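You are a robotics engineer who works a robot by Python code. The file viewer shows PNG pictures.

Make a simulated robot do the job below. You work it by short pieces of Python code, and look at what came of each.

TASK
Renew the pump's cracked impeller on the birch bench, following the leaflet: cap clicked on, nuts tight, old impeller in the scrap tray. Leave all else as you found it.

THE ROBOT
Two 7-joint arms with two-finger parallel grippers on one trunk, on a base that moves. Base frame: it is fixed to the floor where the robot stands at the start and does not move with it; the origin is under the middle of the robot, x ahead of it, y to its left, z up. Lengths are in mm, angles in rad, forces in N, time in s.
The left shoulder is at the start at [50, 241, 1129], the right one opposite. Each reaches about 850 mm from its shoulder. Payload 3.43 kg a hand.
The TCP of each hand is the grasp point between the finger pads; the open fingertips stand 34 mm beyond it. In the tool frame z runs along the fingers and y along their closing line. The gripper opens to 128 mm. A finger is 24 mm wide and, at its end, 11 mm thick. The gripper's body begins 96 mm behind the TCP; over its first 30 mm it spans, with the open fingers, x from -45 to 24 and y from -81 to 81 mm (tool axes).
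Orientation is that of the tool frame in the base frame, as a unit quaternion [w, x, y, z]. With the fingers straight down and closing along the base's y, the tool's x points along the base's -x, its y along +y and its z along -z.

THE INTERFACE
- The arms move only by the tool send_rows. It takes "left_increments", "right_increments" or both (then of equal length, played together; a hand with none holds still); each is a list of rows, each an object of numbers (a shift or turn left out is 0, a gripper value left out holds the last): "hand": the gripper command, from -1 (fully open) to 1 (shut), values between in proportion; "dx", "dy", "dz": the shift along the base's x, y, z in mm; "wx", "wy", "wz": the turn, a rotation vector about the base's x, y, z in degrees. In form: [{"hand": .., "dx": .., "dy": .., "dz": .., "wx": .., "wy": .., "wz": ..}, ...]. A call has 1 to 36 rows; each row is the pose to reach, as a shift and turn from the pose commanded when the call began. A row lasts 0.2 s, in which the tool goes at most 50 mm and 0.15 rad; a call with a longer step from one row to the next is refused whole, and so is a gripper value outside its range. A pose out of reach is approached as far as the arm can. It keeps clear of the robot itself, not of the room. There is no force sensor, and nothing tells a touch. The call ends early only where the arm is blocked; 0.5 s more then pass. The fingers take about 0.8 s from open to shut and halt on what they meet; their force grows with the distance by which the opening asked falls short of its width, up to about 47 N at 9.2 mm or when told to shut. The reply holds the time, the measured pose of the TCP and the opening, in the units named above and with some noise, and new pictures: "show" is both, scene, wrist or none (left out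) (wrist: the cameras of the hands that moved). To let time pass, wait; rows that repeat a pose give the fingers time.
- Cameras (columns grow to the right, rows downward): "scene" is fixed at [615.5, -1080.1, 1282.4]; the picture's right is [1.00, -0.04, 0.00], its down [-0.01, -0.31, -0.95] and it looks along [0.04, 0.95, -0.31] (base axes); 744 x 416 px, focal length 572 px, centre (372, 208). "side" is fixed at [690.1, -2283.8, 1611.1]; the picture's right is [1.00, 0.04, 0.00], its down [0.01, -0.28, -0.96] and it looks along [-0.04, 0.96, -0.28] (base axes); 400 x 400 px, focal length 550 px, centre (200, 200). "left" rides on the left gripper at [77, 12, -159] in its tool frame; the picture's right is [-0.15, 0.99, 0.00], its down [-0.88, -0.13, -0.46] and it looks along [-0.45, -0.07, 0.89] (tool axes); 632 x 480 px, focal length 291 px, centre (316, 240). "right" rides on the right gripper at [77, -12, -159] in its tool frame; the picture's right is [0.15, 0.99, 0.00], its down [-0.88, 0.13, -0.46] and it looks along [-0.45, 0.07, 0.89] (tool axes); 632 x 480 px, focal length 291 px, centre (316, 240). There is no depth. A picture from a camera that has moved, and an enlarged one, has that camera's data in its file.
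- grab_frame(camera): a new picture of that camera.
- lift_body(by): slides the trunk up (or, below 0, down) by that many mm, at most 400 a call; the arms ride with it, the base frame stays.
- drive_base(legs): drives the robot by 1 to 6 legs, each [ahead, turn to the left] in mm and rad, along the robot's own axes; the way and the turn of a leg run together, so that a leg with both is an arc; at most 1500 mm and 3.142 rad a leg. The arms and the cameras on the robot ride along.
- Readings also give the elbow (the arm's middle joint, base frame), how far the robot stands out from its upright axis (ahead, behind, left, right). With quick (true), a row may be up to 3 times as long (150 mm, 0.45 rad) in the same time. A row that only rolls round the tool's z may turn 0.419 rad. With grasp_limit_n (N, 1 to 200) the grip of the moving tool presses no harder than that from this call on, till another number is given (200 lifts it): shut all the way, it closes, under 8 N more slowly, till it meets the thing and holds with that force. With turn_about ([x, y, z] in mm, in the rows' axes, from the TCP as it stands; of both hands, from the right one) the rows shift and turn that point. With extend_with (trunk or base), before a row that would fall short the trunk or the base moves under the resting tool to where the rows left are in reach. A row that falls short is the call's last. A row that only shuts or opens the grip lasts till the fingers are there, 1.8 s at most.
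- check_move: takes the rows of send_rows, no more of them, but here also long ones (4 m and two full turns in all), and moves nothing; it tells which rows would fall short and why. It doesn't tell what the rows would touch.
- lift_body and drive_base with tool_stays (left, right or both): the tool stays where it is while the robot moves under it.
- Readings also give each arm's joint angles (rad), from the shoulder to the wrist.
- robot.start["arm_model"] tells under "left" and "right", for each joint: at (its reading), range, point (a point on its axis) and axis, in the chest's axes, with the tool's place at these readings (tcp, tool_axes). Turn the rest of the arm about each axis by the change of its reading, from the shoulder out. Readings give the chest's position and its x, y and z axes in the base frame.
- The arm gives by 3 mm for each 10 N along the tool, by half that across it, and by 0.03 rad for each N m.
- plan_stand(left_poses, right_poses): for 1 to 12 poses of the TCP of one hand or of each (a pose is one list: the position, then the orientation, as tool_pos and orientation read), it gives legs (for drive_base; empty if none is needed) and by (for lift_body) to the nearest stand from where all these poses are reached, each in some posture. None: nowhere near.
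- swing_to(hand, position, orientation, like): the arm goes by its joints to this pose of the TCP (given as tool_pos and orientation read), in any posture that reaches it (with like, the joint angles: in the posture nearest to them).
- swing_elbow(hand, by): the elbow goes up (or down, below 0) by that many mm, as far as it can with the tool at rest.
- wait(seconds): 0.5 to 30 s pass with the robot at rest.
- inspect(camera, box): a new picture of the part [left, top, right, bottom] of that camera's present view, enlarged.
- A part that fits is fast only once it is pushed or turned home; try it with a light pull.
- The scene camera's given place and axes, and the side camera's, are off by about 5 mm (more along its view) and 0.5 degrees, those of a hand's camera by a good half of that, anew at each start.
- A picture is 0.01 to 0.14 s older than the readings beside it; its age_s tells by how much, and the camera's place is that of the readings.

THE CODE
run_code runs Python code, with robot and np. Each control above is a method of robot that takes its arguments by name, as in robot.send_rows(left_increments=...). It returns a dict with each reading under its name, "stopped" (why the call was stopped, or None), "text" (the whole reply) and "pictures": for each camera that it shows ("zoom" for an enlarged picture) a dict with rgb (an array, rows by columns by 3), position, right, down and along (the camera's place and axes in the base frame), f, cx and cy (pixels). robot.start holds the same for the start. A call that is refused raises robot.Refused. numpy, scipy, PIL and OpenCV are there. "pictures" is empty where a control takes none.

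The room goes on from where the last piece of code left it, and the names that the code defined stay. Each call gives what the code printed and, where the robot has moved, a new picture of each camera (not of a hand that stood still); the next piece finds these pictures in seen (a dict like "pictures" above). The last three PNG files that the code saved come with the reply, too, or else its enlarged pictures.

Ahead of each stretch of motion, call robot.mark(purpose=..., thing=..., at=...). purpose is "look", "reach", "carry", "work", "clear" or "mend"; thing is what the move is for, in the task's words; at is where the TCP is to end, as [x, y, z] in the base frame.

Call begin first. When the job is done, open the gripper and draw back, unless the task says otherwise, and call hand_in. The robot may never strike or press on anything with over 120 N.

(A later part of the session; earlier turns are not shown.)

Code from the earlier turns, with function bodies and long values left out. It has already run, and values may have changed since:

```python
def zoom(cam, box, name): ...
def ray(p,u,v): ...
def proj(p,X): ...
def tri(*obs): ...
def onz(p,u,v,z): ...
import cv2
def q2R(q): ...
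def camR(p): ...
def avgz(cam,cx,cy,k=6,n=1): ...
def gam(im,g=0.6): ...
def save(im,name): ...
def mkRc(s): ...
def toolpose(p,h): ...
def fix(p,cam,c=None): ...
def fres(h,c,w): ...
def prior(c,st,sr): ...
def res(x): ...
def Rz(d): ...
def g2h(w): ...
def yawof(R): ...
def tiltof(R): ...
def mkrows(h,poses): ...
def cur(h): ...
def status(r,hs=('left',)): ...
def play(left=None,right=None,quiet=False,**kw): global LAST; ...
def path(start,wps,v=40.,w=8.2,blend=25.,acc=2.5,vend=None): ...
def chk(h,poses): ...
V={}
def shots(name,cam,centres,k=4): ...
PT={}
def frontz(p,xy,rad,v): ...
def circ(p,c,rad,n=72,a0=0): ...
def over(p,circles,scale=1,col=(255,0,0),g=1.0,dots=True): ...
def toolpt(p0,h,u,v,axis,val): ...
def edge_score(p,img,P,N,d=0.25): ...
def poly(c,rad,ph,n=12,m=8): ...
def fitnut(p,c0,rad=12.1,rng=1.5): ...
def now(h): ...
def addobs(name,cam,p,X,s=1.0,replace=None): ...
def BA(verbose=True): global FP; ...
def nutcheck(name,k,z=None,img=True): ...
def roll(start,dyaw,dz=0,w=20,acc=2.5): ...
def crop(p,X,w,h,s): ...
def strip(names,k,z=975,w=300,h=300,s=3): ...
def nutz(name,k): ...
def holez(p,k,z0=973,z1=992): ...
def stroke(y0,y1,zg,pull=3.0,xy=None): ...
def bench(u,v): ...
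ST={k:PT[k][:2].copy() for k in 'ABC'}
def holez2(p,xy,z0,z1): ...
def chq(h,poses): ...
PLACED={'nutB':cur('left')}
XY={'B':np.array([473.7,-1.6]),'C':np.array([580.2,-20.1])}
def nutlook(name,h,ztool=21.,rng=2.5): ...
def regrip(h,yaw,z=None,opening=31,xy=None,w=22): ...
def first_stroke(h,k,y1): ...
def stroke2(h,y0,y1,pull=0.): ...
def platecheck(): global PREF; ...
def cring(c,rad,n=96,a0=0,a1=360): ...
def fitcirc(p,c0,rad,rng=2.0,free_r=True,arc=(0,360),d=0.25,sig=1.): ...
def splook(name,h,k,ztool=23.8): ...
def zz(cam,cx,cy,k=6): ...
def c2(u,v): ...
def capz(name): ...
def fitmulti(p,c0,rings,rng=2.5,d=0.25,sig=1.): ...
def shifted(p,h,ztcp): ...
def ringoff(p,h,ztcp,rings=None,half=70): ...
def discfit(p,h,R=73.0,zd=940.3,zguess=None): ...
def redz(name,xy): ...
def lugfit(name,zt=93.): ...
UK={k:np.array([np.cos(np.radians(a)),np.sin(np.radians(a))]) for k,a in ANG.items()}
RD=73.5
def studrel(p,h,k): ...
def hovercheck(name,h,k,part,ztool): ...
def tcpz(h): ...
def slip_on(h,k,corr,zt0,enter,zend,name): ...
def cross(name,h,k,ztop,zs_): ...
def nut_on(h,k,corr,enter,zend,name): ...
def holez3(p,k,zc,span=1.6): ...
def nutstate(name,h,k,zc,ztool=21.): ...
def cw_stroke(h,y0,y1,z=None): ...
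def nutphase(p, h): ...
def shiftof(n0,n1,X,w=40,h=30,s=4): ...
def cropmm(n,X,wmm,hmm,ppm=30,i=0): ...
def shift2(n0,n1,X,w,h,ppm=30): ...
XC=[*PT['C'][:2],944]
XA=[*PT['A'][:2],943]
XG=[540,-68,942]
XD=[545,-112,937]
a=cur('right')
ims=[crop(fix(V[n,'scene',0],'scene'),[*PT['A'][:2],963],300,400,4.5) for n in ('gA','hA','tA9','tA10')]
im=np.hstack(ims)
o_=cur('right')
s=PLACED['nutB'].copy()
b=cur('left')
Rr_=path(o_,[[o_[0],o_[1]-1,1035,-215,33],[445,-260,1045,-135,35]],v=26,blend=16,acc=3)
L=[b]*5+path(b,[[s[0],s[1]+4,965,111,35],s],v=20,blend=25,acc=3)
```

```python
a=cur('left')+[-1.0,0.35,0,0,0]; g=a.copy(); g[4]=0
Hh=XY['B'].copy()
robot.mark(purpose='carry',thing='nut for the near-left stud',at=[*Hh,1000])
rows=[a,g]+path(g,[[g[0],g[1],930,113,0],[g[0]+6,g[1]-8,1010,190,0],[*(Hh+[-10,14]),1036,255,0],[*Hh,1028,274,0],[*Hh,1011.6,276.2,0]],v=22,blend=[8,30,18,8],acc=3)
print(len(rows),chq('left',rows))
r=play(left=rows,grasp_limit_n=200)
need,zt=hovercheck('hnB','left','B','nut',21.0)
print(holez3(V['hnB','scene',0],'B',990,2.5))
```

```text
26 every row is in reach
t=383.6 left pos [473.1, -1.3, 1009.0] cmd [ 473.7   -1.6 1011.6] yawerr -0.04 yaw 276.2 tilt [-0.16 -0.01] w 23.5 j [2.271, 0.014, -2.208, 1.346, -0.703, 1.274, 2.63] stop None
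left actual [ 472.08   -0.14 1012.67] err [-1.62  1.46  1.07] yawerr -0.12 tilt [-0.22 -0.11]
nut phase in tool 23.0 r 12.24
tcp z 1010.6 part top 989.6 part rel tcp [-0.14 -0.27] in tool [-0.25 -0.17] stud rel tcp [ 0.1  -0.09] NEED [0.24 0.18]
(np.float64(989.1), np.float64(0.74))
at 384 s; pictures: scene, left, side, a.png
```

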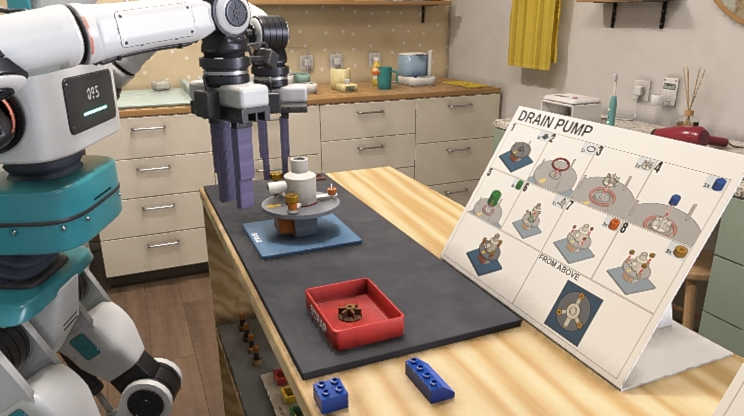

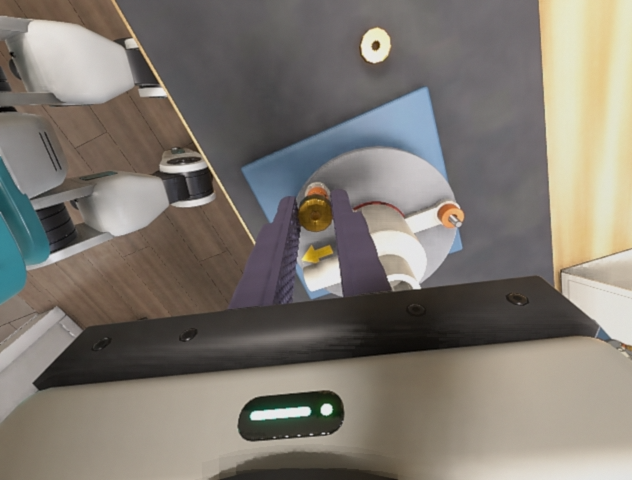

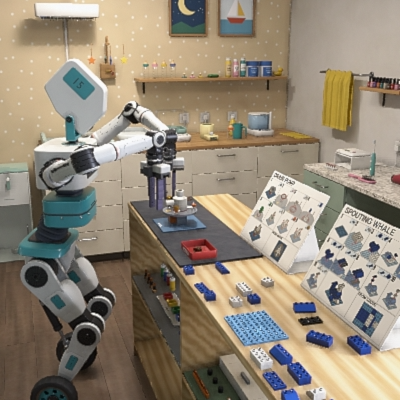

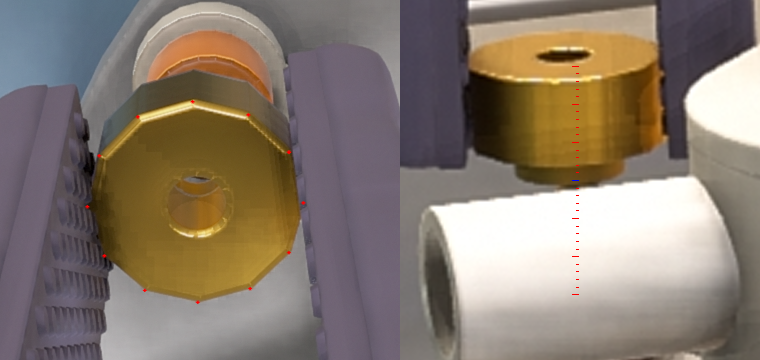

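```python
def cross(name,h,k,ztop,zs_,dzl=0.):
    for ztcp in zs_:
        q,t,Rt=shifted(V[name,h,0],h,ztcp); qf,_,_=shifted(V[name,h,'full'],h,ztcp); cd=yawof(Rt)+180
        x=fitnut(q,[t[0],t[1],ztop-.3],rng=2)
        dc=fitmulti(qf,t[:2]-62*UK[k],[(940.3,RD,0,360)],rng=3,d=.5,sig=.6)
        sp=fitmulti(q,t,[(959.5+dzl,8.4,cd-60,cd+60),(949+dzl,8.4,cd-50,cd+50)],rng=2.5)
        lug=fitmulti(q,t,[(948.7+dzl,10.3,cd-70,cd+70),(944+dzl,10.3,cd-50,cd+50)],rng=2.5)
        print(ztcp,'nut',x[:2]-t[:2],'r %.2f'%x[3],'stud by disc',dc+62*UK[k]-t[:2],'spacer',sp-t[:2],'lug',lug-t[:2])
    save(over(q,[([*sp,959.5+dzl],8.4,24),([*lug,948.7+dzl],10.3,24),([*x[:2],ztop-.3],x[3],12,x[2])],g=.8),'b.png')
cross('hnB','left','B',989.3,(1010,1011),dzl=0.9)
# same disc measure while this nut was still threaded, same roll angle
for n in ('B2',):
    d,x=discfit(V[n,'left'],'left',R=RD); print(n,d[:2]+62*UK['B'],940.3-d[2])
    q,t,Rt=shifted(V[n,'left',0],'left',940.3-d[2]); print(fitnut(q,[t[0],t[1],975.6])[:2]-t[:2])
```

```text
1010 nut [-0.13 -0.15] r 12.22 stud by disc [-0.03  0.56] spacer [ 1.31 -0.27] lug [1.35 0.24]
1011 nut [ 0.06 -1.  ] r 11.92 stud by disc [0.27 0.25] spacer [ 1.31 -0.58] lug [ 1.39 -0.04]
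B2 [-1.14  0.26] 994.3394585979444
[0.1  0.12]
at 384 s; pictures: b.png
```

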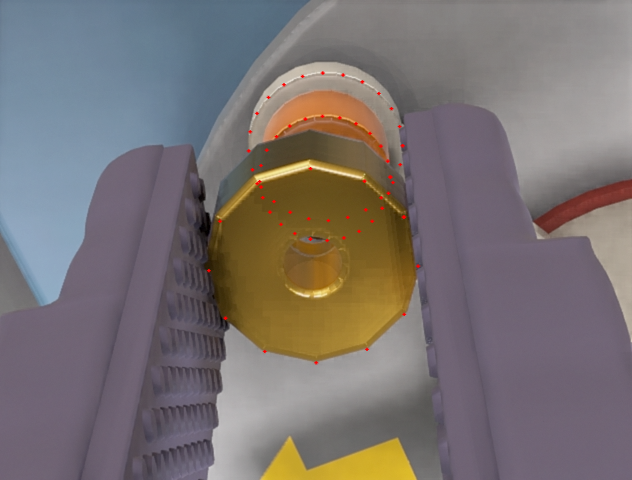

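```python
a=cur('left'); e=a+[1.15,0.1,0,0,0]
r=play(left=[e+[0,0,-6*f,0,0] for f in (.12,.4,.72,1)])
z,s=holez3(shots('dnB','scene',[[*ST['B'],970]],k=6)[0],'B',984.5,2.5); print('nut top',z,s)
if z<984.3:
    a=cur('left'); e=a.copy(); e[2]=1000.2
    r=play(left=path(a,[e],v=2.5,acc=1))
    z=nutstate('dnB2','left','B',979.2)
    save(strip(['hnB','dnB','dnB2'],'B',z=978,w=300,h=300,s=2.6),'a.png')
else: save(strip(['hnB','dnB'],'B',z=978,w=300,h=300,s=2.6),'a.png')
```

```text
t=384.7 left pos [474.0, -0.8, 1003.9] cmd [ 474.8   -1.5 1005.6] yawerr -0.20 yaw 276.2 tilt [-0.16 -0.01] w 23.5 j [2.258, 0.012, -2.213, 1.342, -0.709, 1.267, 2.628] stop None
nut top 983.65 1.0
t=385.8 left pos [474.8, 0.7, 1000.6] cmd [ 474.8   -1.5 1000.2] yawerr -0.20 yaw 276.2 tilt [-0.08 -0.09] w 23.5 j [2.255, 0.012, -2.217, 1.353, -0.712, 1.255, 2.632] stop None
left actual [ 472.98   -1.05 1002.47] err [-1.87  0.45  2.27] yawerr -0.20 tilt [-0.18 -0.12]
   nut top (np.float64(979.15), np.float64(0.99)) phase in tool 23.2 world 29.4 in tool [0.06 0.1 ] r 12.28
at 386 s; pictures: scene, left, side, a.png
```

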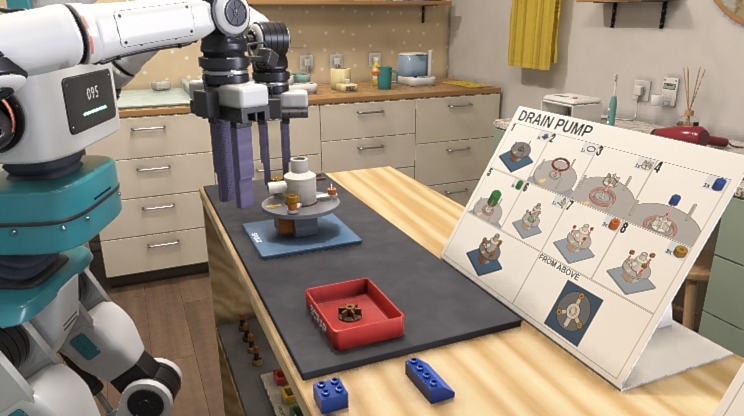

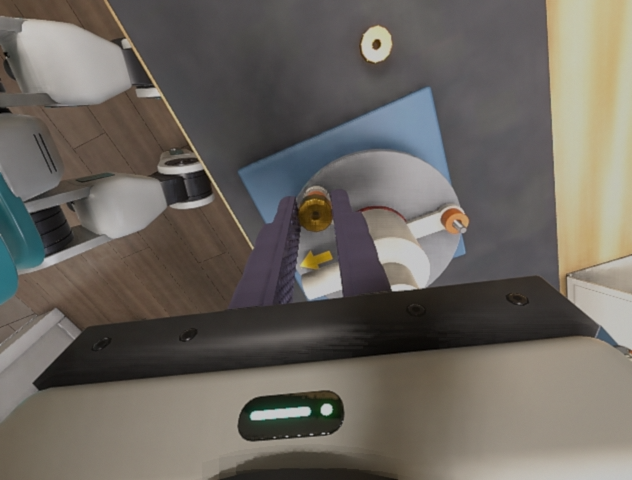

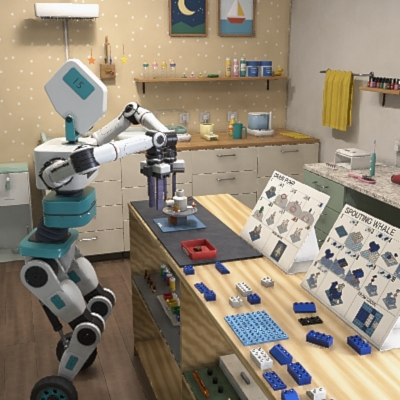

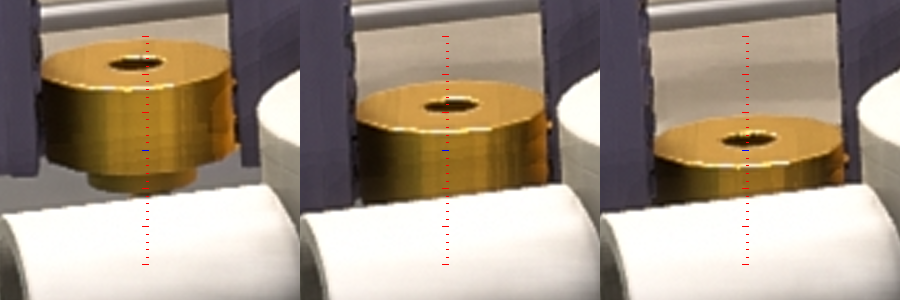

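```python
robot.mark(purpose='work',thing='nut on the near-left stud',at=[474,-1.5,996])
a=cur('left')
r=play(left=path(a,[[474.3,-1.5,a[2]-0.4,a[3]-60,0],[473.9,-1.5,a[2]-1.1,a[3]-330,0]],w=20,acc=3))
zc=979.15-0.92; z=nutstate('tB1','left','B',zc); i=-1
if abs(z-zc)<0.4 and not r['stopped']:
    for i in range(3):
        r=play(left=cw_stroke('left',276.2,-53.8,999.5 if i==0 else None))
        if r['stopped']: break
        zc-=0.92; z=nutstate('tB%d'%(i+2),'left','B',zc); print('   lugC',shift2('gB','tB%d'%(i+2),XC,22,9),'lugA',shift2('gB','tB%d'%(i+2),XA,22,9))
        if abs(z-zc)>0.5: break
save(strip(['gB','tB1']+['tB%d'%(j+2) for j in range(i+1)],'B',z=975,w=240,h=200,s=2.6),'a.png')
```

```text
t=390.1 left pos [474.3, -1.0, 999.5] cmd [473.9  -1.5 999.1] yawerr -0.10 yaw -53.8 tilt [ 0.15 -0.21] w 23.3 j [1.817, 0.166, -1.566, 1.363, -1.342, 1.66, -2.873] stop None
left actual [ 473.     -2.72 1001.89] err [-0.9  -1.22  2.79] yawerr -0.06 tilt [ 0.12 -0.34]
   nut top (np.float64(978.28), np.float64(0.77)) phase in tool 26.6 world 2.8 in tool [0.09 0.08] r 12.29
t=399.7 left pos [476.2, -1.1, 997.9] cmd [473.9  -1.5 998.6] yawerr -0.36 yaw -53.8 tilt [ 0.31 -0.16] w 23.6 j [1.812, 0.164, -1.566, 1.363, -1.347, 1.658, -2.875] stop None
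left actual [ 473.4    -1.13 1000.53] err [-0.5   0.37  1.94] yawerr -0.18 tilt [ 0.03 -0.17]
   nut top (np.float64(977.36), np.float64(0.69)) phase in tool 26.6 world 2.8 in tool [ 0.59 -0.01] r 12.35
   lugC [0.03 1.27 0.6 ] lugA [ 0.1  -0.2   0.59]
t=409.3 left pos [475.9, -0.8, 997.8] cmd [473.9  -1.5 997.7] yawerr -0.10 yaw -53.8 tilt [ 0.26 -0.  ] w 22.2 j [1.798, 0.164, -1.55, 1.365, -1.365, 1.669, -2.868] stop None
left actual [472.98  -0.65 999.99] err [-0.92  0.85  2.32] yawerr -0.11 tilt [ 0.13 -0.09]
   nut top (np.float64(976.49), np.float64(0.71)) phase in tool 23.0 world 29.2 in tool [0.54 0.17] r 12.27
   lugC [0.1  1.27 0.6 ] lugA [ 0.13 -0.17  0.58]
t=418.6 left pos [473.6, -0.9, 997.6] cmd [473.9  -1.5 996.8] yawerr 0.05 yaw -53.8 tilt [-0.05 -0.1 ] w 23.6 j [1.801, 0.164, -1.553, 1.363, -1.358, 1.669, -2.869] stop None
left actual [473.29  -0.49 998.18] err [-0.61  1.01  1.43] yawerr 0.14 tilt [-0.04 -0.08]
   nut top (np.float64(975.52), np.float64(0.56)) phase in tool 23.4 world 29.6 in tool [0.01 0.1 ] r 12.32
   lugC [0.  1.3 0.6] lugA [ 0.   -0.13  0.58]
at 419 s; pictures: scene, left, side, a.png
```

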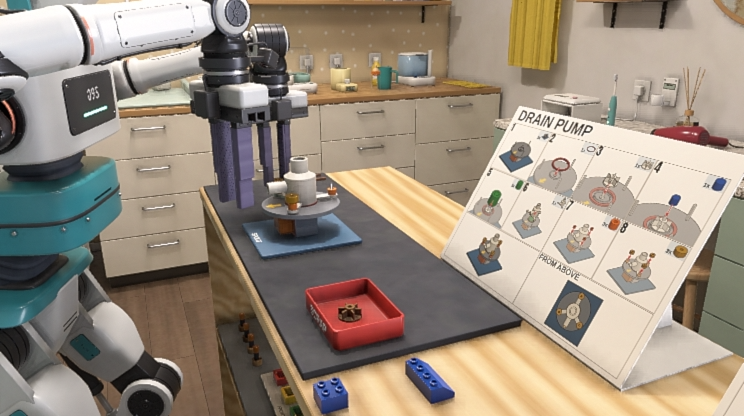

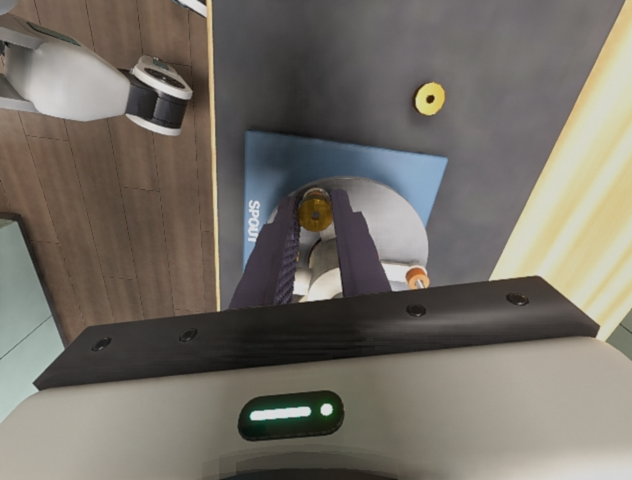

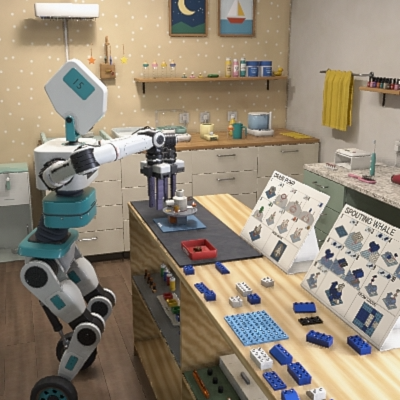

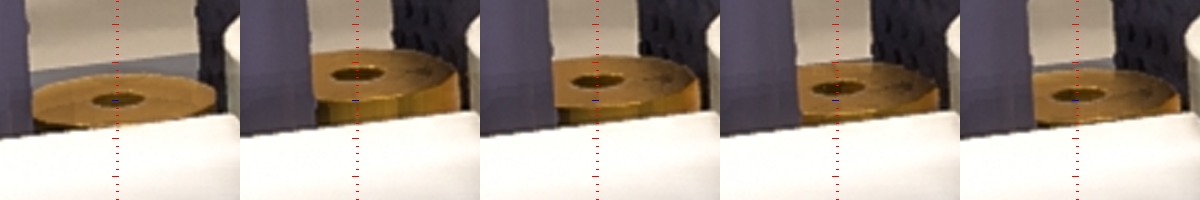

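```python
rows=regrip('left',276.2); e=rows[-1]
rows+=path(e,[e+[0,0,-0.6,-213,0]],w=20,acc=4)
r=play(left=rows)
z=nutstate('tB5','left','B',974.9); print('   lugC',shift2('gB','tB5',XC,22,9),'lugA',shift2('gB','tB5',XA,22,9),platecheck())
save(np.hstack([strip(['gB','tB5'],'B',z=975,w=240,h=300,s=2.6)]+[gam(V[n,'left',0]['rgb'],.8)[90:390,156:476] for n in ('tB4','tB5')]),'a.png')
```

```text
t=427.0 left pos [474.6, -1.8, 995.9] cmd [473.9  -1.5 996.2] yawerr -0.27 yaw 63.2 tilt [-0.16  0.04] w 23.7 j [1.904, 0.154, -1.707, 1.356, -1.229, 1.566, -0.862] stop None
left actual [475.49  -1.41 997.24] err [1.59 0.09 1.09] yawerr -0.13 tilt [-0.11  0.03]
   nut top (np.float64(974.85), np.float64(0.57)) phase in tool 24.2 world 27.4 in tool [0.52 0.08] r 12.13
   lugC [-0.33  1.07  0.6 ] lugA [ 0.   -0.07  0.57] [-0.08 -0.2 ]
at 427 s; pictures: scene, left, side, a.png
```

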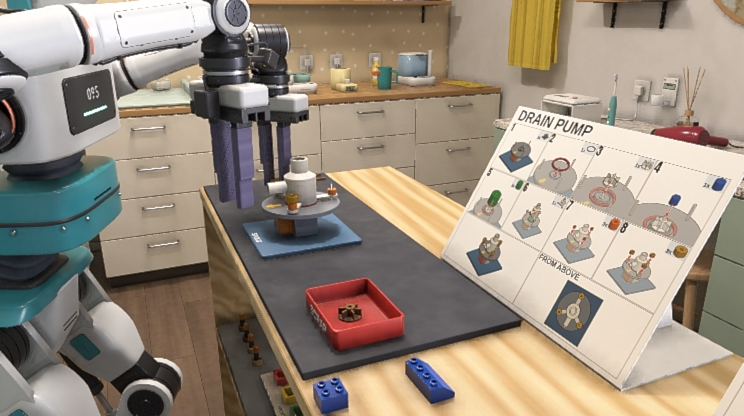

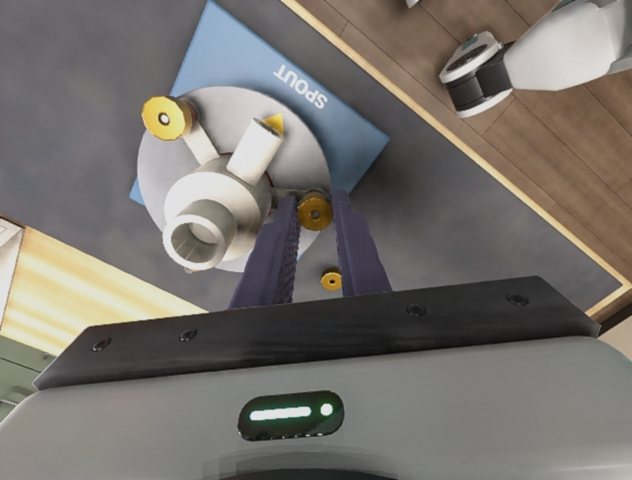

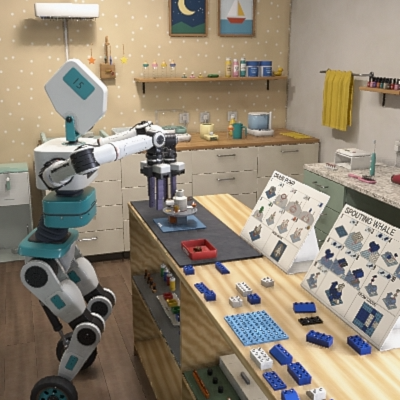

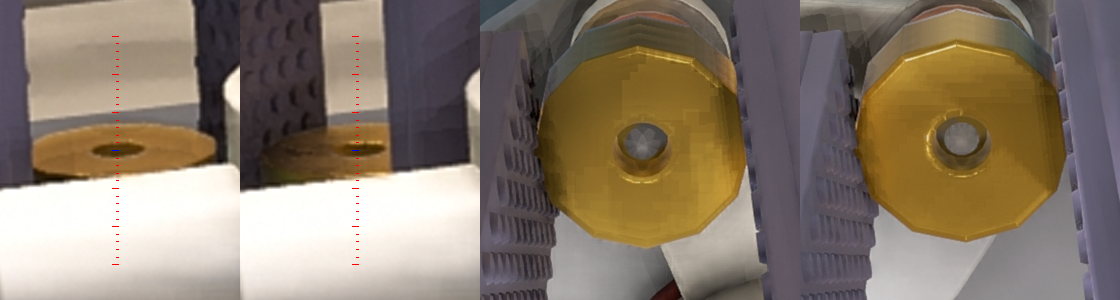

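```python
a=cur('left'); r=play(left=[a+[0,0,-.11*f,-40*f,0] for f in (.12,.38,.66,.88,1)])
z=nutstate('tB6','left','B',974.8); print('   lugC',shift2('gB','tB6',XC,22,9),'lugA',shift2('gB','tB6',XA,22,9),platecheck())
save(np.hstack([gam(V[n,'left',0]['rgb'],.8)[90:390,156:476] for n in ('tB5','tB6')]),'a.png')
```

```text
t=428.4 left pos [474.4, -1.8, 995.8] cmd [473.9  -1.5 996. ] yawerr -0.02 yaw 23.2 tilt [0. 0.] w 23.7 j [1.859, 0.159, -1.641, 1.361, -1.29, 1.607, -1.539] stop None
left actual [474.36  -0.86 998.1 ] err [0.46 0.64 2.06] yawerr 0.00 tilt [0.13 0.07]
   nut top (np.float64(973.2), np.float64(0.09)) phase in tool 24.6 world 17.8 in tool [0.83 0.02] r 12.38
   lugC [-0.27  1.03  0.61] lugA [ 0.03 -0.07  0.58] [-0.07 -0.22]
at 428 s; pictures: scene, left, side, a.png
```

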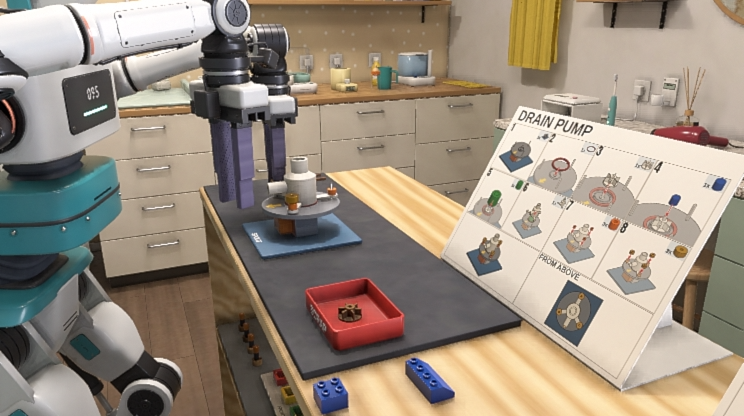

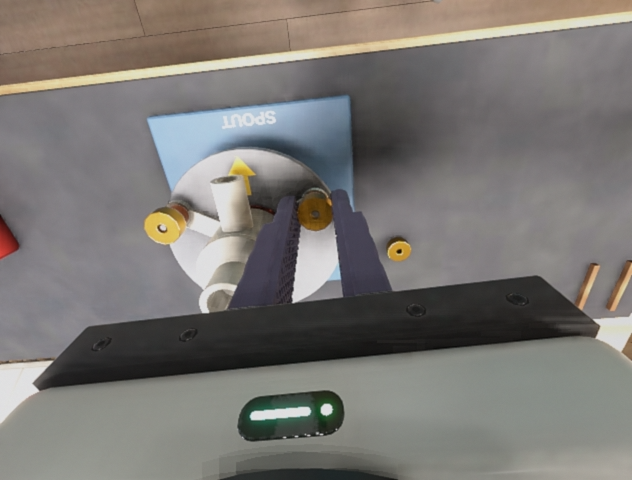

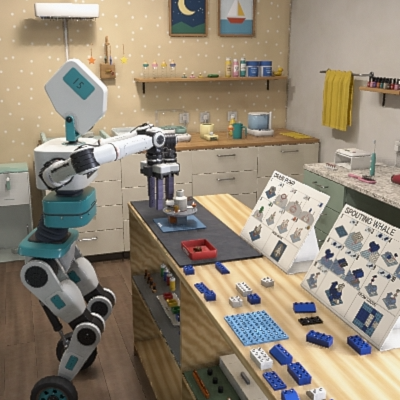

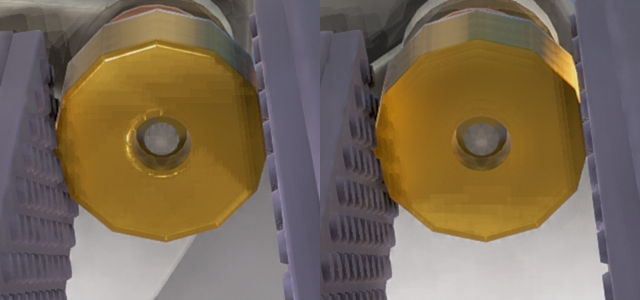

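```python
o_=cur('left'); o_[4]=32; s=PLACED['nutC'].copy(); s[2]=909.6; s[3]=155; s[4]=35
robot.mark(purpose='reach',thing='nut for the far stud',at=list(s[:3]))
rows=[o_]+path(o_,[[o_[0],o_[1],1032,35,32],[s[0]-10,s[1]-12,1010,105,35],[s[0],s[1],945,152,35],s],v=22,blend=[12,35,14],acc=3)
print(len(rows))
r=play(left=rows)
x,d=nutlook('gnC','left',ztool=21.3)
shots('aftB','scene',[[535,-40,970]],k=6)
print('nut A',holez3(V['aftB','scene',0],'A',974.8),'nut B',holez3(V['aftB','scene',0],'B',974.8))
```

```text
22
t=433.5 left pos [527.9, 106.1, 907.9] cmd [526.4 104.6 909.6] yawerr -0.07 yaw 155.0 tilt [0.05 0.22] w 34.7 j [1.841, 0.358, -1.943, 1.384, -1.267, 1.36, 0.508] stop None
left actual [527.69 105.84 909.65] err [1.32 1.23 0.05] yawerr 0.00 tilt [0.14 0.14]
nut [528.35 105.13  27.36  12.1 ] offset world [ 0.67 -0.71] in tool [ 0.88  0.43 21.3 ] phase in tool 22.4
nut A (np.float64(974.8), np.float64(0.92)) nut B (np.float64(974.7), np.float64(0.62))
at 434 s; pictures: scene, left, side, a.png
```

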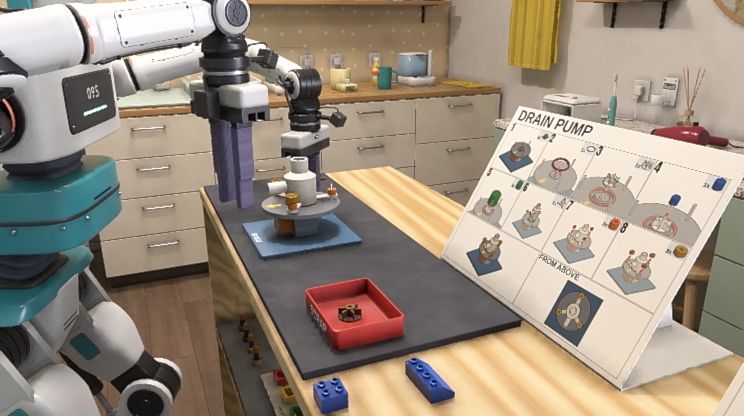

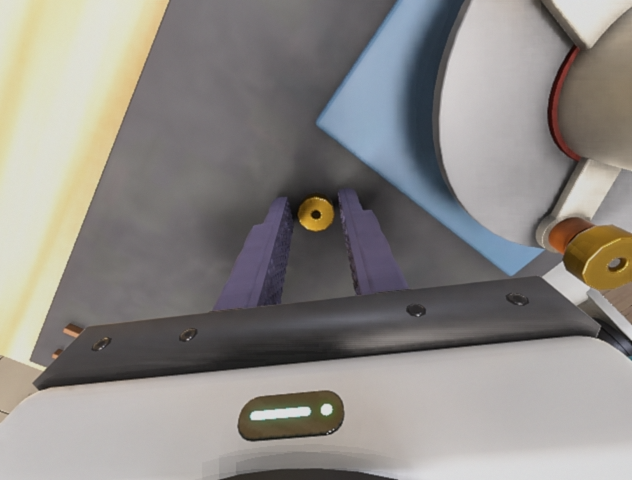

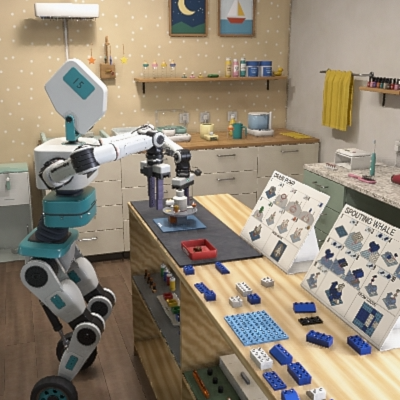

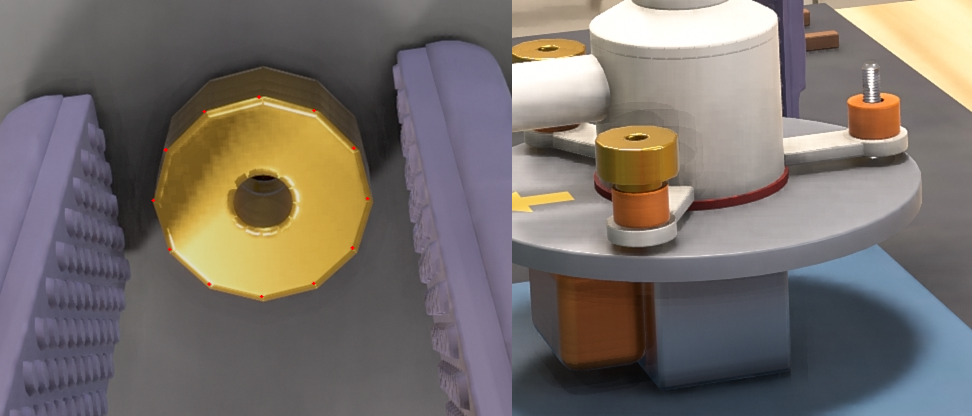

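```python
a=cur('left')+[0.4,-0.5,0,0,0]; g=a.copy(); g[4]=0
Hh=XY['C']+[0,0.3]
robot.mark(purpose='carry',thing='nut for the far stud',at=[*Hh,1000])
rows=[a,g]+path(g,[[g[0],g[1],930,157,0],[g[0]+12,g[1]-10,1012,215,0],[*(Hh+[-8,30]),1036,278,0],[*Hh,1028,303,0],[*Hh,1011.6,305.4,0]],v=22,blend=[8,30,18,8],acc=3)
print(len(rows),chq('left',rows))
r=play(left=rows)
need,zt=hovercheck('hnC','left','C','nut',21.5)
ztop=holez3(V['hnC','scene',0],'C',990,2.5); print(ztop)
cross('hnC','left','C',ztop[0]+0.2,(1011,1012),dzl=0.4)
```

```text
25 every row is in reach
t=439.3 left pos [582.2, -19.6, 1010.3] cmd [ 580.2  -19.8 1011.6] yawerr -0.17 yaw 305.4 tilt [-0.05 -0.1 ] w 23.5 j [1.92, -0.255, -2.117, 0.461, -0.859, 1.618, 2.82] stop None
left actual [ 579.68  -19.22 1011.41] err [-0.52  0.58 -0.19] yawerr -0.14 tilt [-0.23 -0.04]
nut phase in tool 21.1 r 11.96
tcp z 1011.7 part top 990.2 part rel tcp [ 0.11 -0.22] in tool [-0.24 -0.04] stud rel tcp [-1.26  0.08] NEED [-1.37  0.3 ]
(np.float64(990.05), np.float64(0.65))
1011 nut [-0.03  0.06] r 11.92 stud by disc [-0.86  0.36] spacer [-0.36 -0.45] lug [-0.26 -0.57]
1012 nut [ 0.15 -0.31] r 11.98 stud by disc [-1.14  0.07] spacer [-1.51  2.47] lug [-0.13 -0.82]
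at 439 s; pictures: scene, left, side, a.png, b.png
```

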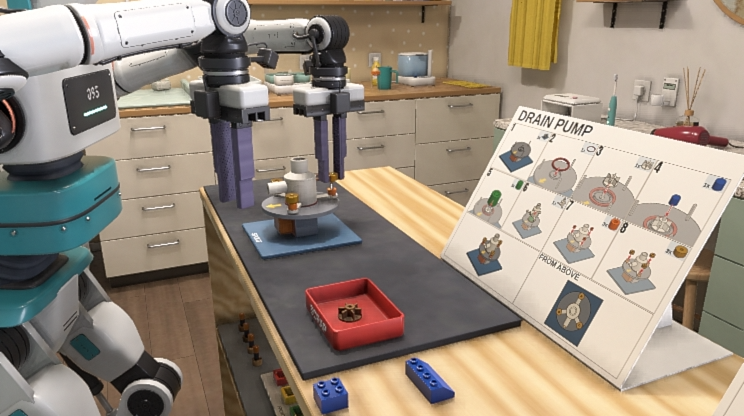

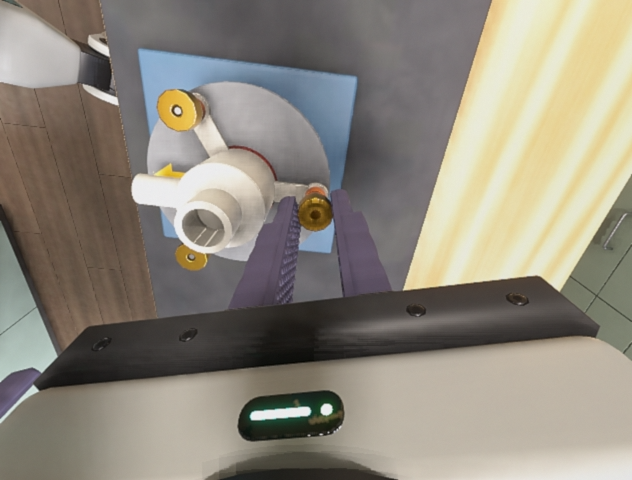

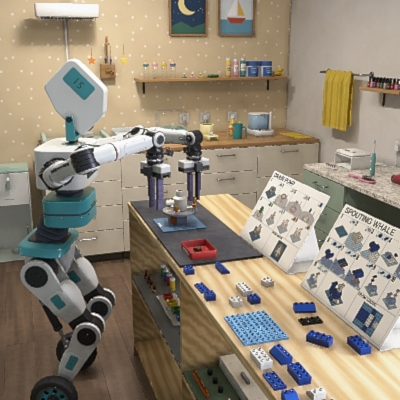

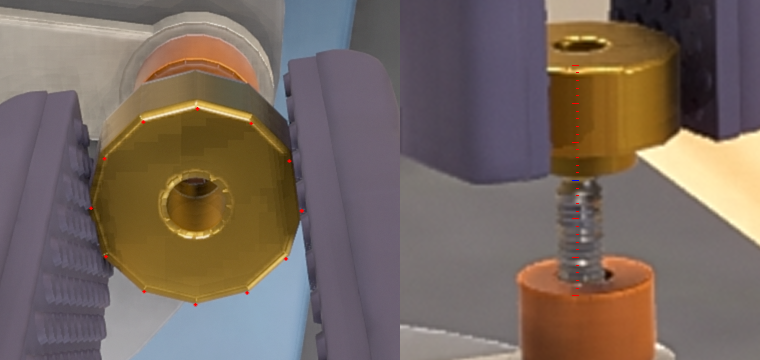

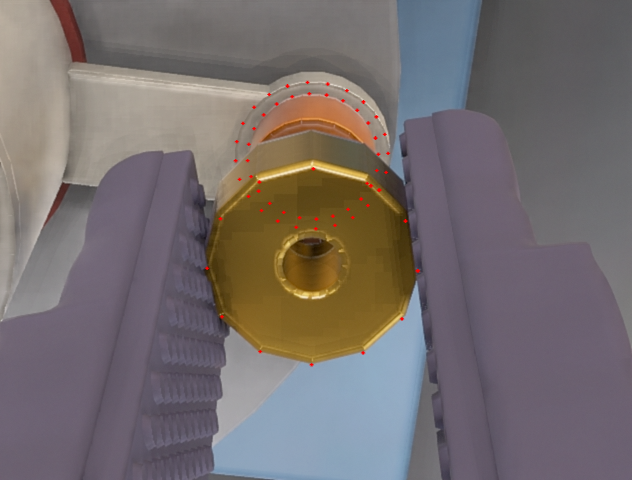

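```python
a=cur('left'); e=a+[-0.85,-0.1,0,0,0]
r=play(left=[e+[0,0,-7*f,0,0] for f in (.1,.36,.7,1)])
z,s=holez3(shots('dnC','scene',[[*ST['C'],970]],k=6)[0],'C',984.5,2.5); print('nut top',z,s); names=['hnC','dnC']
if z<984.2:
    a=cur('left'); e=a.copy(); e[2]=999.2
    r=play(left=path(a,[e],v=2.5,acc=1))
    z=nutstate('dnC2','left','C',979.0); names.append('dnC2')
    if 978.4<z<979.4:
        robot.mark(purpose='work',thing='nut on the far stud',at=[580,-20,996])
        a=cur('left')
        r=play(left=path(a,[[579.7,-20,a[2]-0.4,a[3]-60,0],[580.1,-20.1,a[2]-1.1,a[3]-330,0]],w=20,acc=3))
        nutstate('tC1','left','C',z-0.92); names.append('tC1')
save(strip(names,'C',z=973,w=280,h=340,s=2.6),'a.png')
```

```text
t=440.4 left pos [579.3, -18.9, 1004.0] cmd [ 579.4  -19.9 1004.6] yawerr -0.17 yaw 305.4 tilt [-0.05 -0.1 ] w 23.5 j [1.918, -0.241, -2.119, 0.497, -0.862, 1.595, 2.836] stop None
nut top 982.8 0.73
t=441.4 left pos [580.0, -18.5, 998.9] cmd [579.4 -19.9 999.2] yawerr -0.17 yaw 305.4 tilt [ 0.1  -0.05] w 23.5 j [1.916, -0.236, -2.121, 0.515, -0.866, 1.581, 2.843] stop None
left actual [580.06 -17.77 999.8 ] err [0.71 2.13 0.6 ] yawerr -0.15 tilt [-0.01 -0.09]
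   nut top (np.float64(978.8), np.float64(0.79)) phase in tool 20.8 world 26.2 in tool [0.11 0.03] r 11.92
t=446.0 left pos [580.2, -19.4, 998.0] cmd [580.1 -20.1 998.1] yawerr -0.11 yaw -24.6 tilt [-0.09  0.14] w 23.5 j [1.822, -0.204, -1.758, 0.506, -1.246, 1.672, -2.868] stop None
left actual [ 579.04  -20.02 1000.92] err [-1.06  0.08  2.82] yawerr -0.26 tilt [0.02 0.14]
   nut top (np.float64(977.23), np.float64(0.0)) phase in tool 22.1 world 27.5 in tool [ 0.65 -0.02] r 12.33
at 449 s; pictures: scene, left, side, a.png
```

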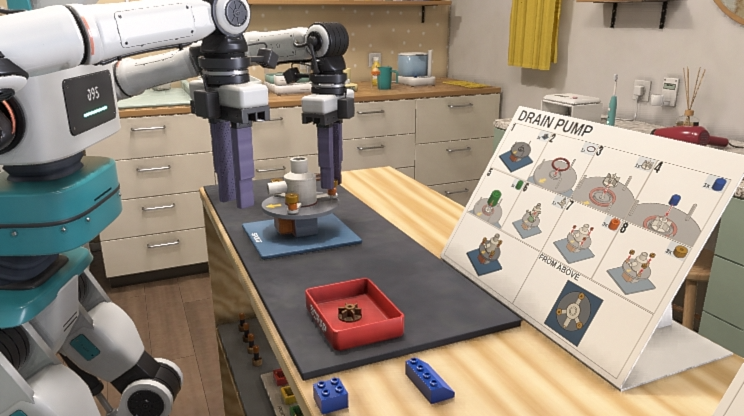

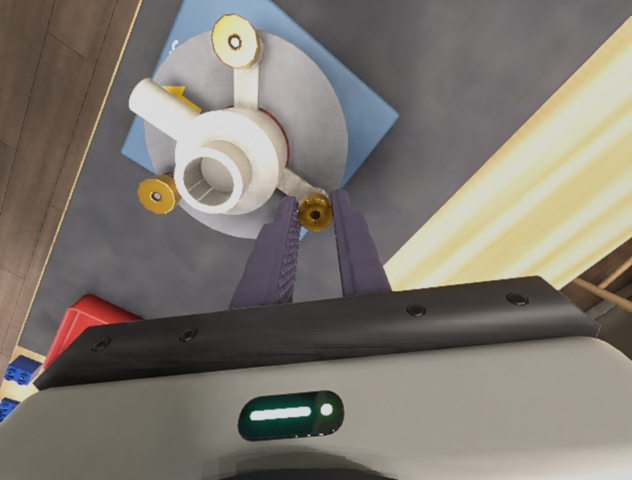

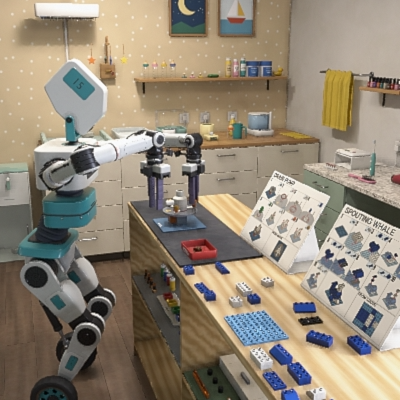

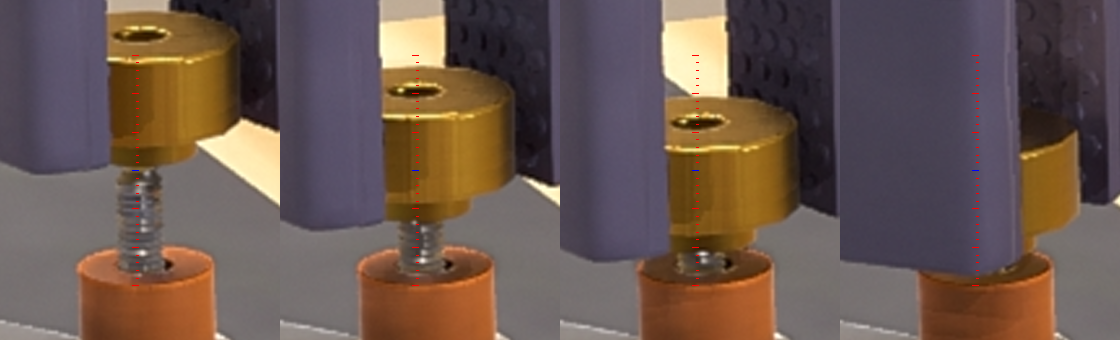

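```python
for i in range(3):
    r=play(left=cw_stroke('left',305.4,-24.6,999.0 if i==0 else None))
    if r['stopped']: break
    n='tC%d'%(i+2); shots(n,'scene',[[*ST['C'],970]],k=6)
if not r['stopped']:
    r=play(left=regrip('left',305.4))
    z=nutstate('tC5','left','C',975.15); print('   lugC',shift2('gB','tC5',XC,22,9),'lugA',shift2('gB','tC5',XA,22,9),platecheck())
    save(strip(['B8','tC2','tC3','tC4','tC5'],'C',z=965,w=240,h=340,s=2.6),'a.png')
```

```text
t=461.2 left pos [579.7, -19.5, 997.9] cmd [580.1 -20.1 998.1] yawerr 0.11 yaw -24.6 tilt [ 0.34 -0.07] w 22.0 j [1.812, -0.185, -1.724, 0.545, -1.283, 1.665, -2.843] stop None
t=471.1 left pos [581.4, -19.8, 996.5] cmd [580.1 -20.1 997.2] yawerr -0.22 yaw -24.6 tilt [ 0.17 -0.27] w 23.4 j [1.81, -0.19, -1.728, 0.531, -1.278, 1.669, -2.855] stop None
t=480.7 left pos [580.2, -19.4, 996.6] cmd [580.1 -20.1 996.3] yawerr 0.00 yaw -24.6 tilt [ 0.22 -0.05] w 23.1 j [1.808, -0.192, -1.742, 0.532, -1.269, 1.66, -2.854] stop None
t=486.0 left pos [580.9, -18.7, 994.5] cmd [580.1 -20.1 996.3] yawerr 0.09 yaw 305.4 tilt [-0.05 -0.1 ] w 22.0 j [1.913, -0.23, -2.121, 0.529, -0.867, 1.571, 2.852] stop None
left actual [579.48 -19.61 996.86] err [-0.62  0.49  0.61] yawerr 0.10 tilt [ 0.03 -0.19]
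   nut top (np.float64(975.1), np.float64(0.96)) phase in tool 22.0 world 27.4 in tool [-0.06  0.04] r 11.91
   lugC [0.7  0.2  0.89] lugA [ 0.03 -0.07  0.58] [-0.07 -0.16]
at 486 s; pictures: scene, left, side, a.png
```

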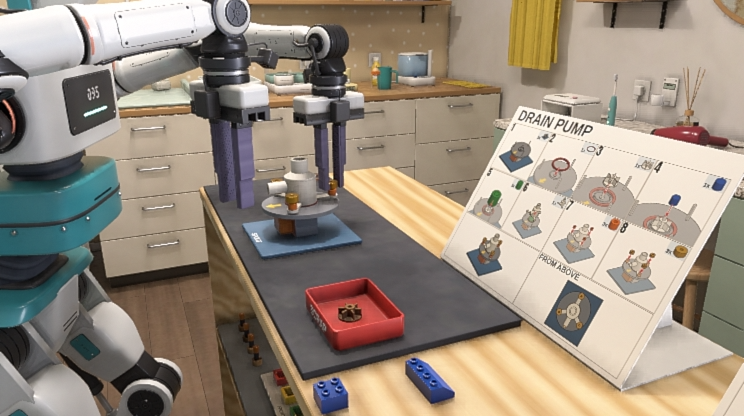

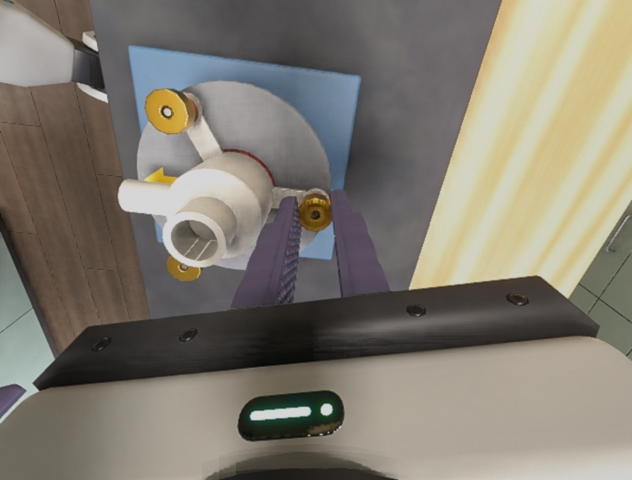

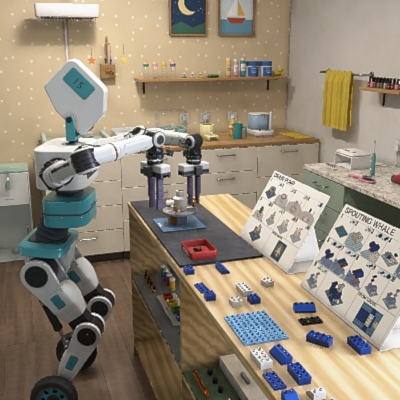

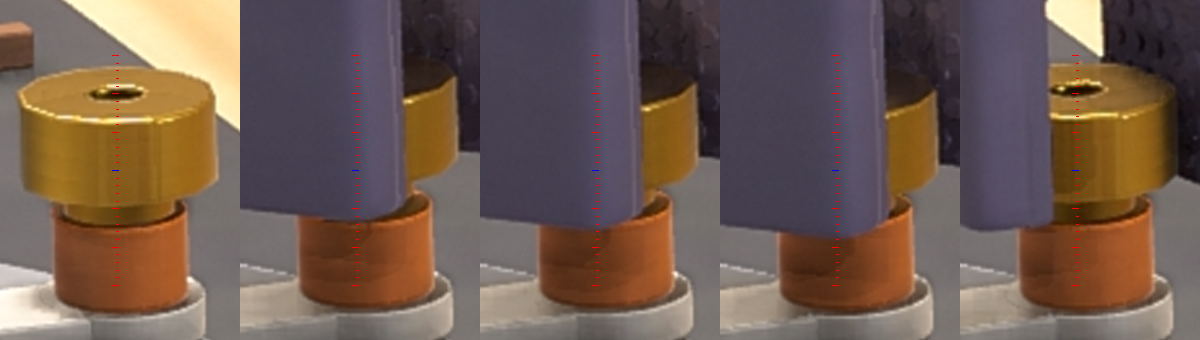

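```python
a=cur('left'); r=play(left=path(a,[a+[0,0,-0.5,-185,0]],w=20,acc=4))
z=nutstate('tC6','left','C',974.6); print('   lugC',shift2('gB','tC6',XC,22,9),'lugA',shift2('gB','tC6',XA,22,9),platecheck())
a=cur('left'); r=play(left=[a+[0,0,-.11*f,-40*f,0] for f in (.12,.38,.66,.88,1)])
z=nutstate('tC7','left','C',974.5); print('   lugC',shift2('gB','tC7',XC,22,9),'lugA',shift2('gB','tC7',XA,22,9),platecheck())
for n in ('tC6','tC7'): print(n,[holez3(V[n,'scene',0],k,974.8) for k in 'AC'])
save(np.hstack([gam(V[n,'left',0]['rgb'],.8)[90:390,156:476] for n in ('tC5','tC6','tC7')]),'a.png')
```

```text
t=489.1 left pos [580.9, -18.7, 994.1] cmd [580.1 -20.1 995.8] yawerr 0.37 yaw 120.4 tilt [-0.1   0.06] w 22.0 j [1.841, -0.206, -1.855, 0.518, -1.148, 1.639, -0.335] stop None
left actual [581.37 -19.54 996.61] err [1.27 0.56 0.86] yawerr 0.27 tilt [-0.03  0.07]
   nut top (np.float64(974.7), np.float64(0.97)) phase in tool 21.8 world 22.2 in tool [ 0.43 -0.  ] r 11.88
   lugC [ 0.87 -0.2   0.9 ] lugA [ 0.03 -0.03  0.58] [-0.03 -0.15]
t=490.5 left pos [580.9, -18.8, 994.0] cmd [580.1 -20.1 995.6] yawerr 0.19 yaw 80.4 tilt [-0.06  0.25] w 22.0 j [1.829, -0.208, -1.812, 0.511, -1.196, 1.653, -1.031] stop None
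left actual [581.71 -19.86 996.41] err [1.61 0.24 0.77] yawerr 0.25 tilt [0.08 0.21]
   nut top (np.float64(974.7), np.float64(1.17)) phase in tool 22.2 world 12.6 in tool [0.52 0.4 ] r 11.99
   lugC [ 0.93 -0.3   0.9 ] lugA [ 0.   -0.03  0.58] [-0.03 -0.15]
tC6 [(np.float64(974.6), np.float64(0.72)), (np.float64(974.7), np.float64(0.97))]
tC7 [(np.float64(974.6), np.float64(0.71)), (np.float64(974.7), np.float64(1.17))]
at 490 s; pictures: scene, left, side, a.png
```

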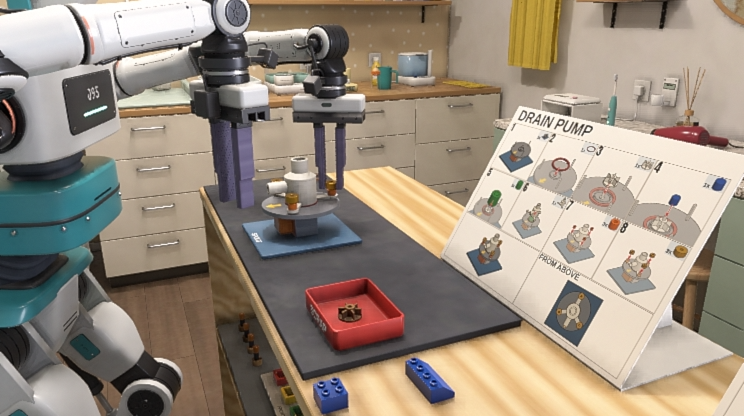

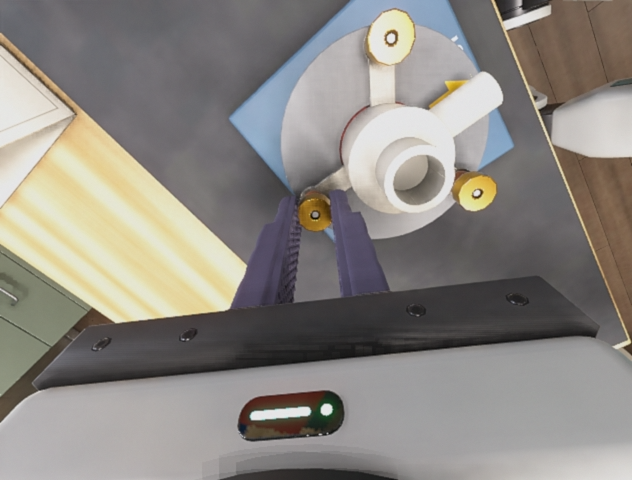

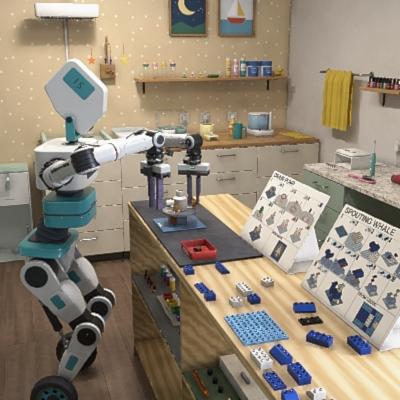

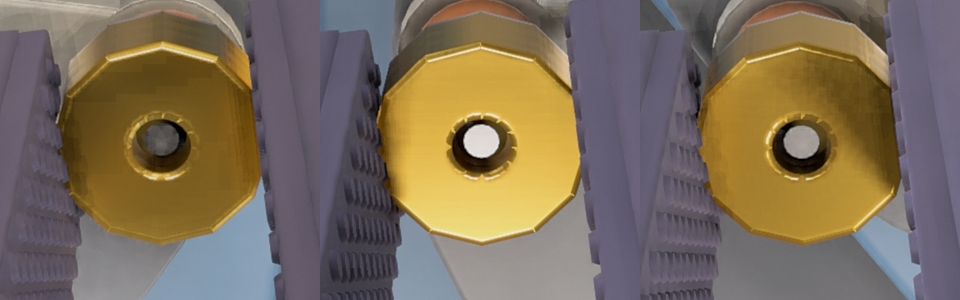

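```python
a=cur('left'); r=play(left=[a+[0,0,-.1*f,-35*f,0] for f in (.12,.38,.66,.88,1)])
z=nutstate('tC8','left','C',974.4); print('   lugC',shift2('gB','tC8',XC,22,9),'lugA',shift2('gB','tC8',XA,22,9),platecheck())
save(np.hstack([gam(V[n,'left',0]['rgb'],.8)[90:390,156:476] for n in ('tC7','tC8')]),'a.png')
```

```text
t=492.2 left pos [581.5, -18.5, 994.2] cmd [580.1 -20.1 995.5] yawerr 0.50 yaw 45.4 tilt [-0.11 -0.04] w 22.0 j [1.84, -0.202, -1.848, 0.524, -1.155, 1.639, -1.639] stop None
left actual [579.98 -19.65 997.26] err [-0.12  0.45  1.72] yawerr 0.48 tilt [-0.14  0.02]
   nut top (np.float64(974.7), np.float64(0.05)) phase in tool 25.8 world 11.2 in tool [ 0.4  -0.07] r 12.41
   lugC [ 0.9  -0.37  0.91] lugA [ 0.   -0.03  0.58] [-0.02 -0.17]
at 492 s; pictures: scene, left, side, a.png
```

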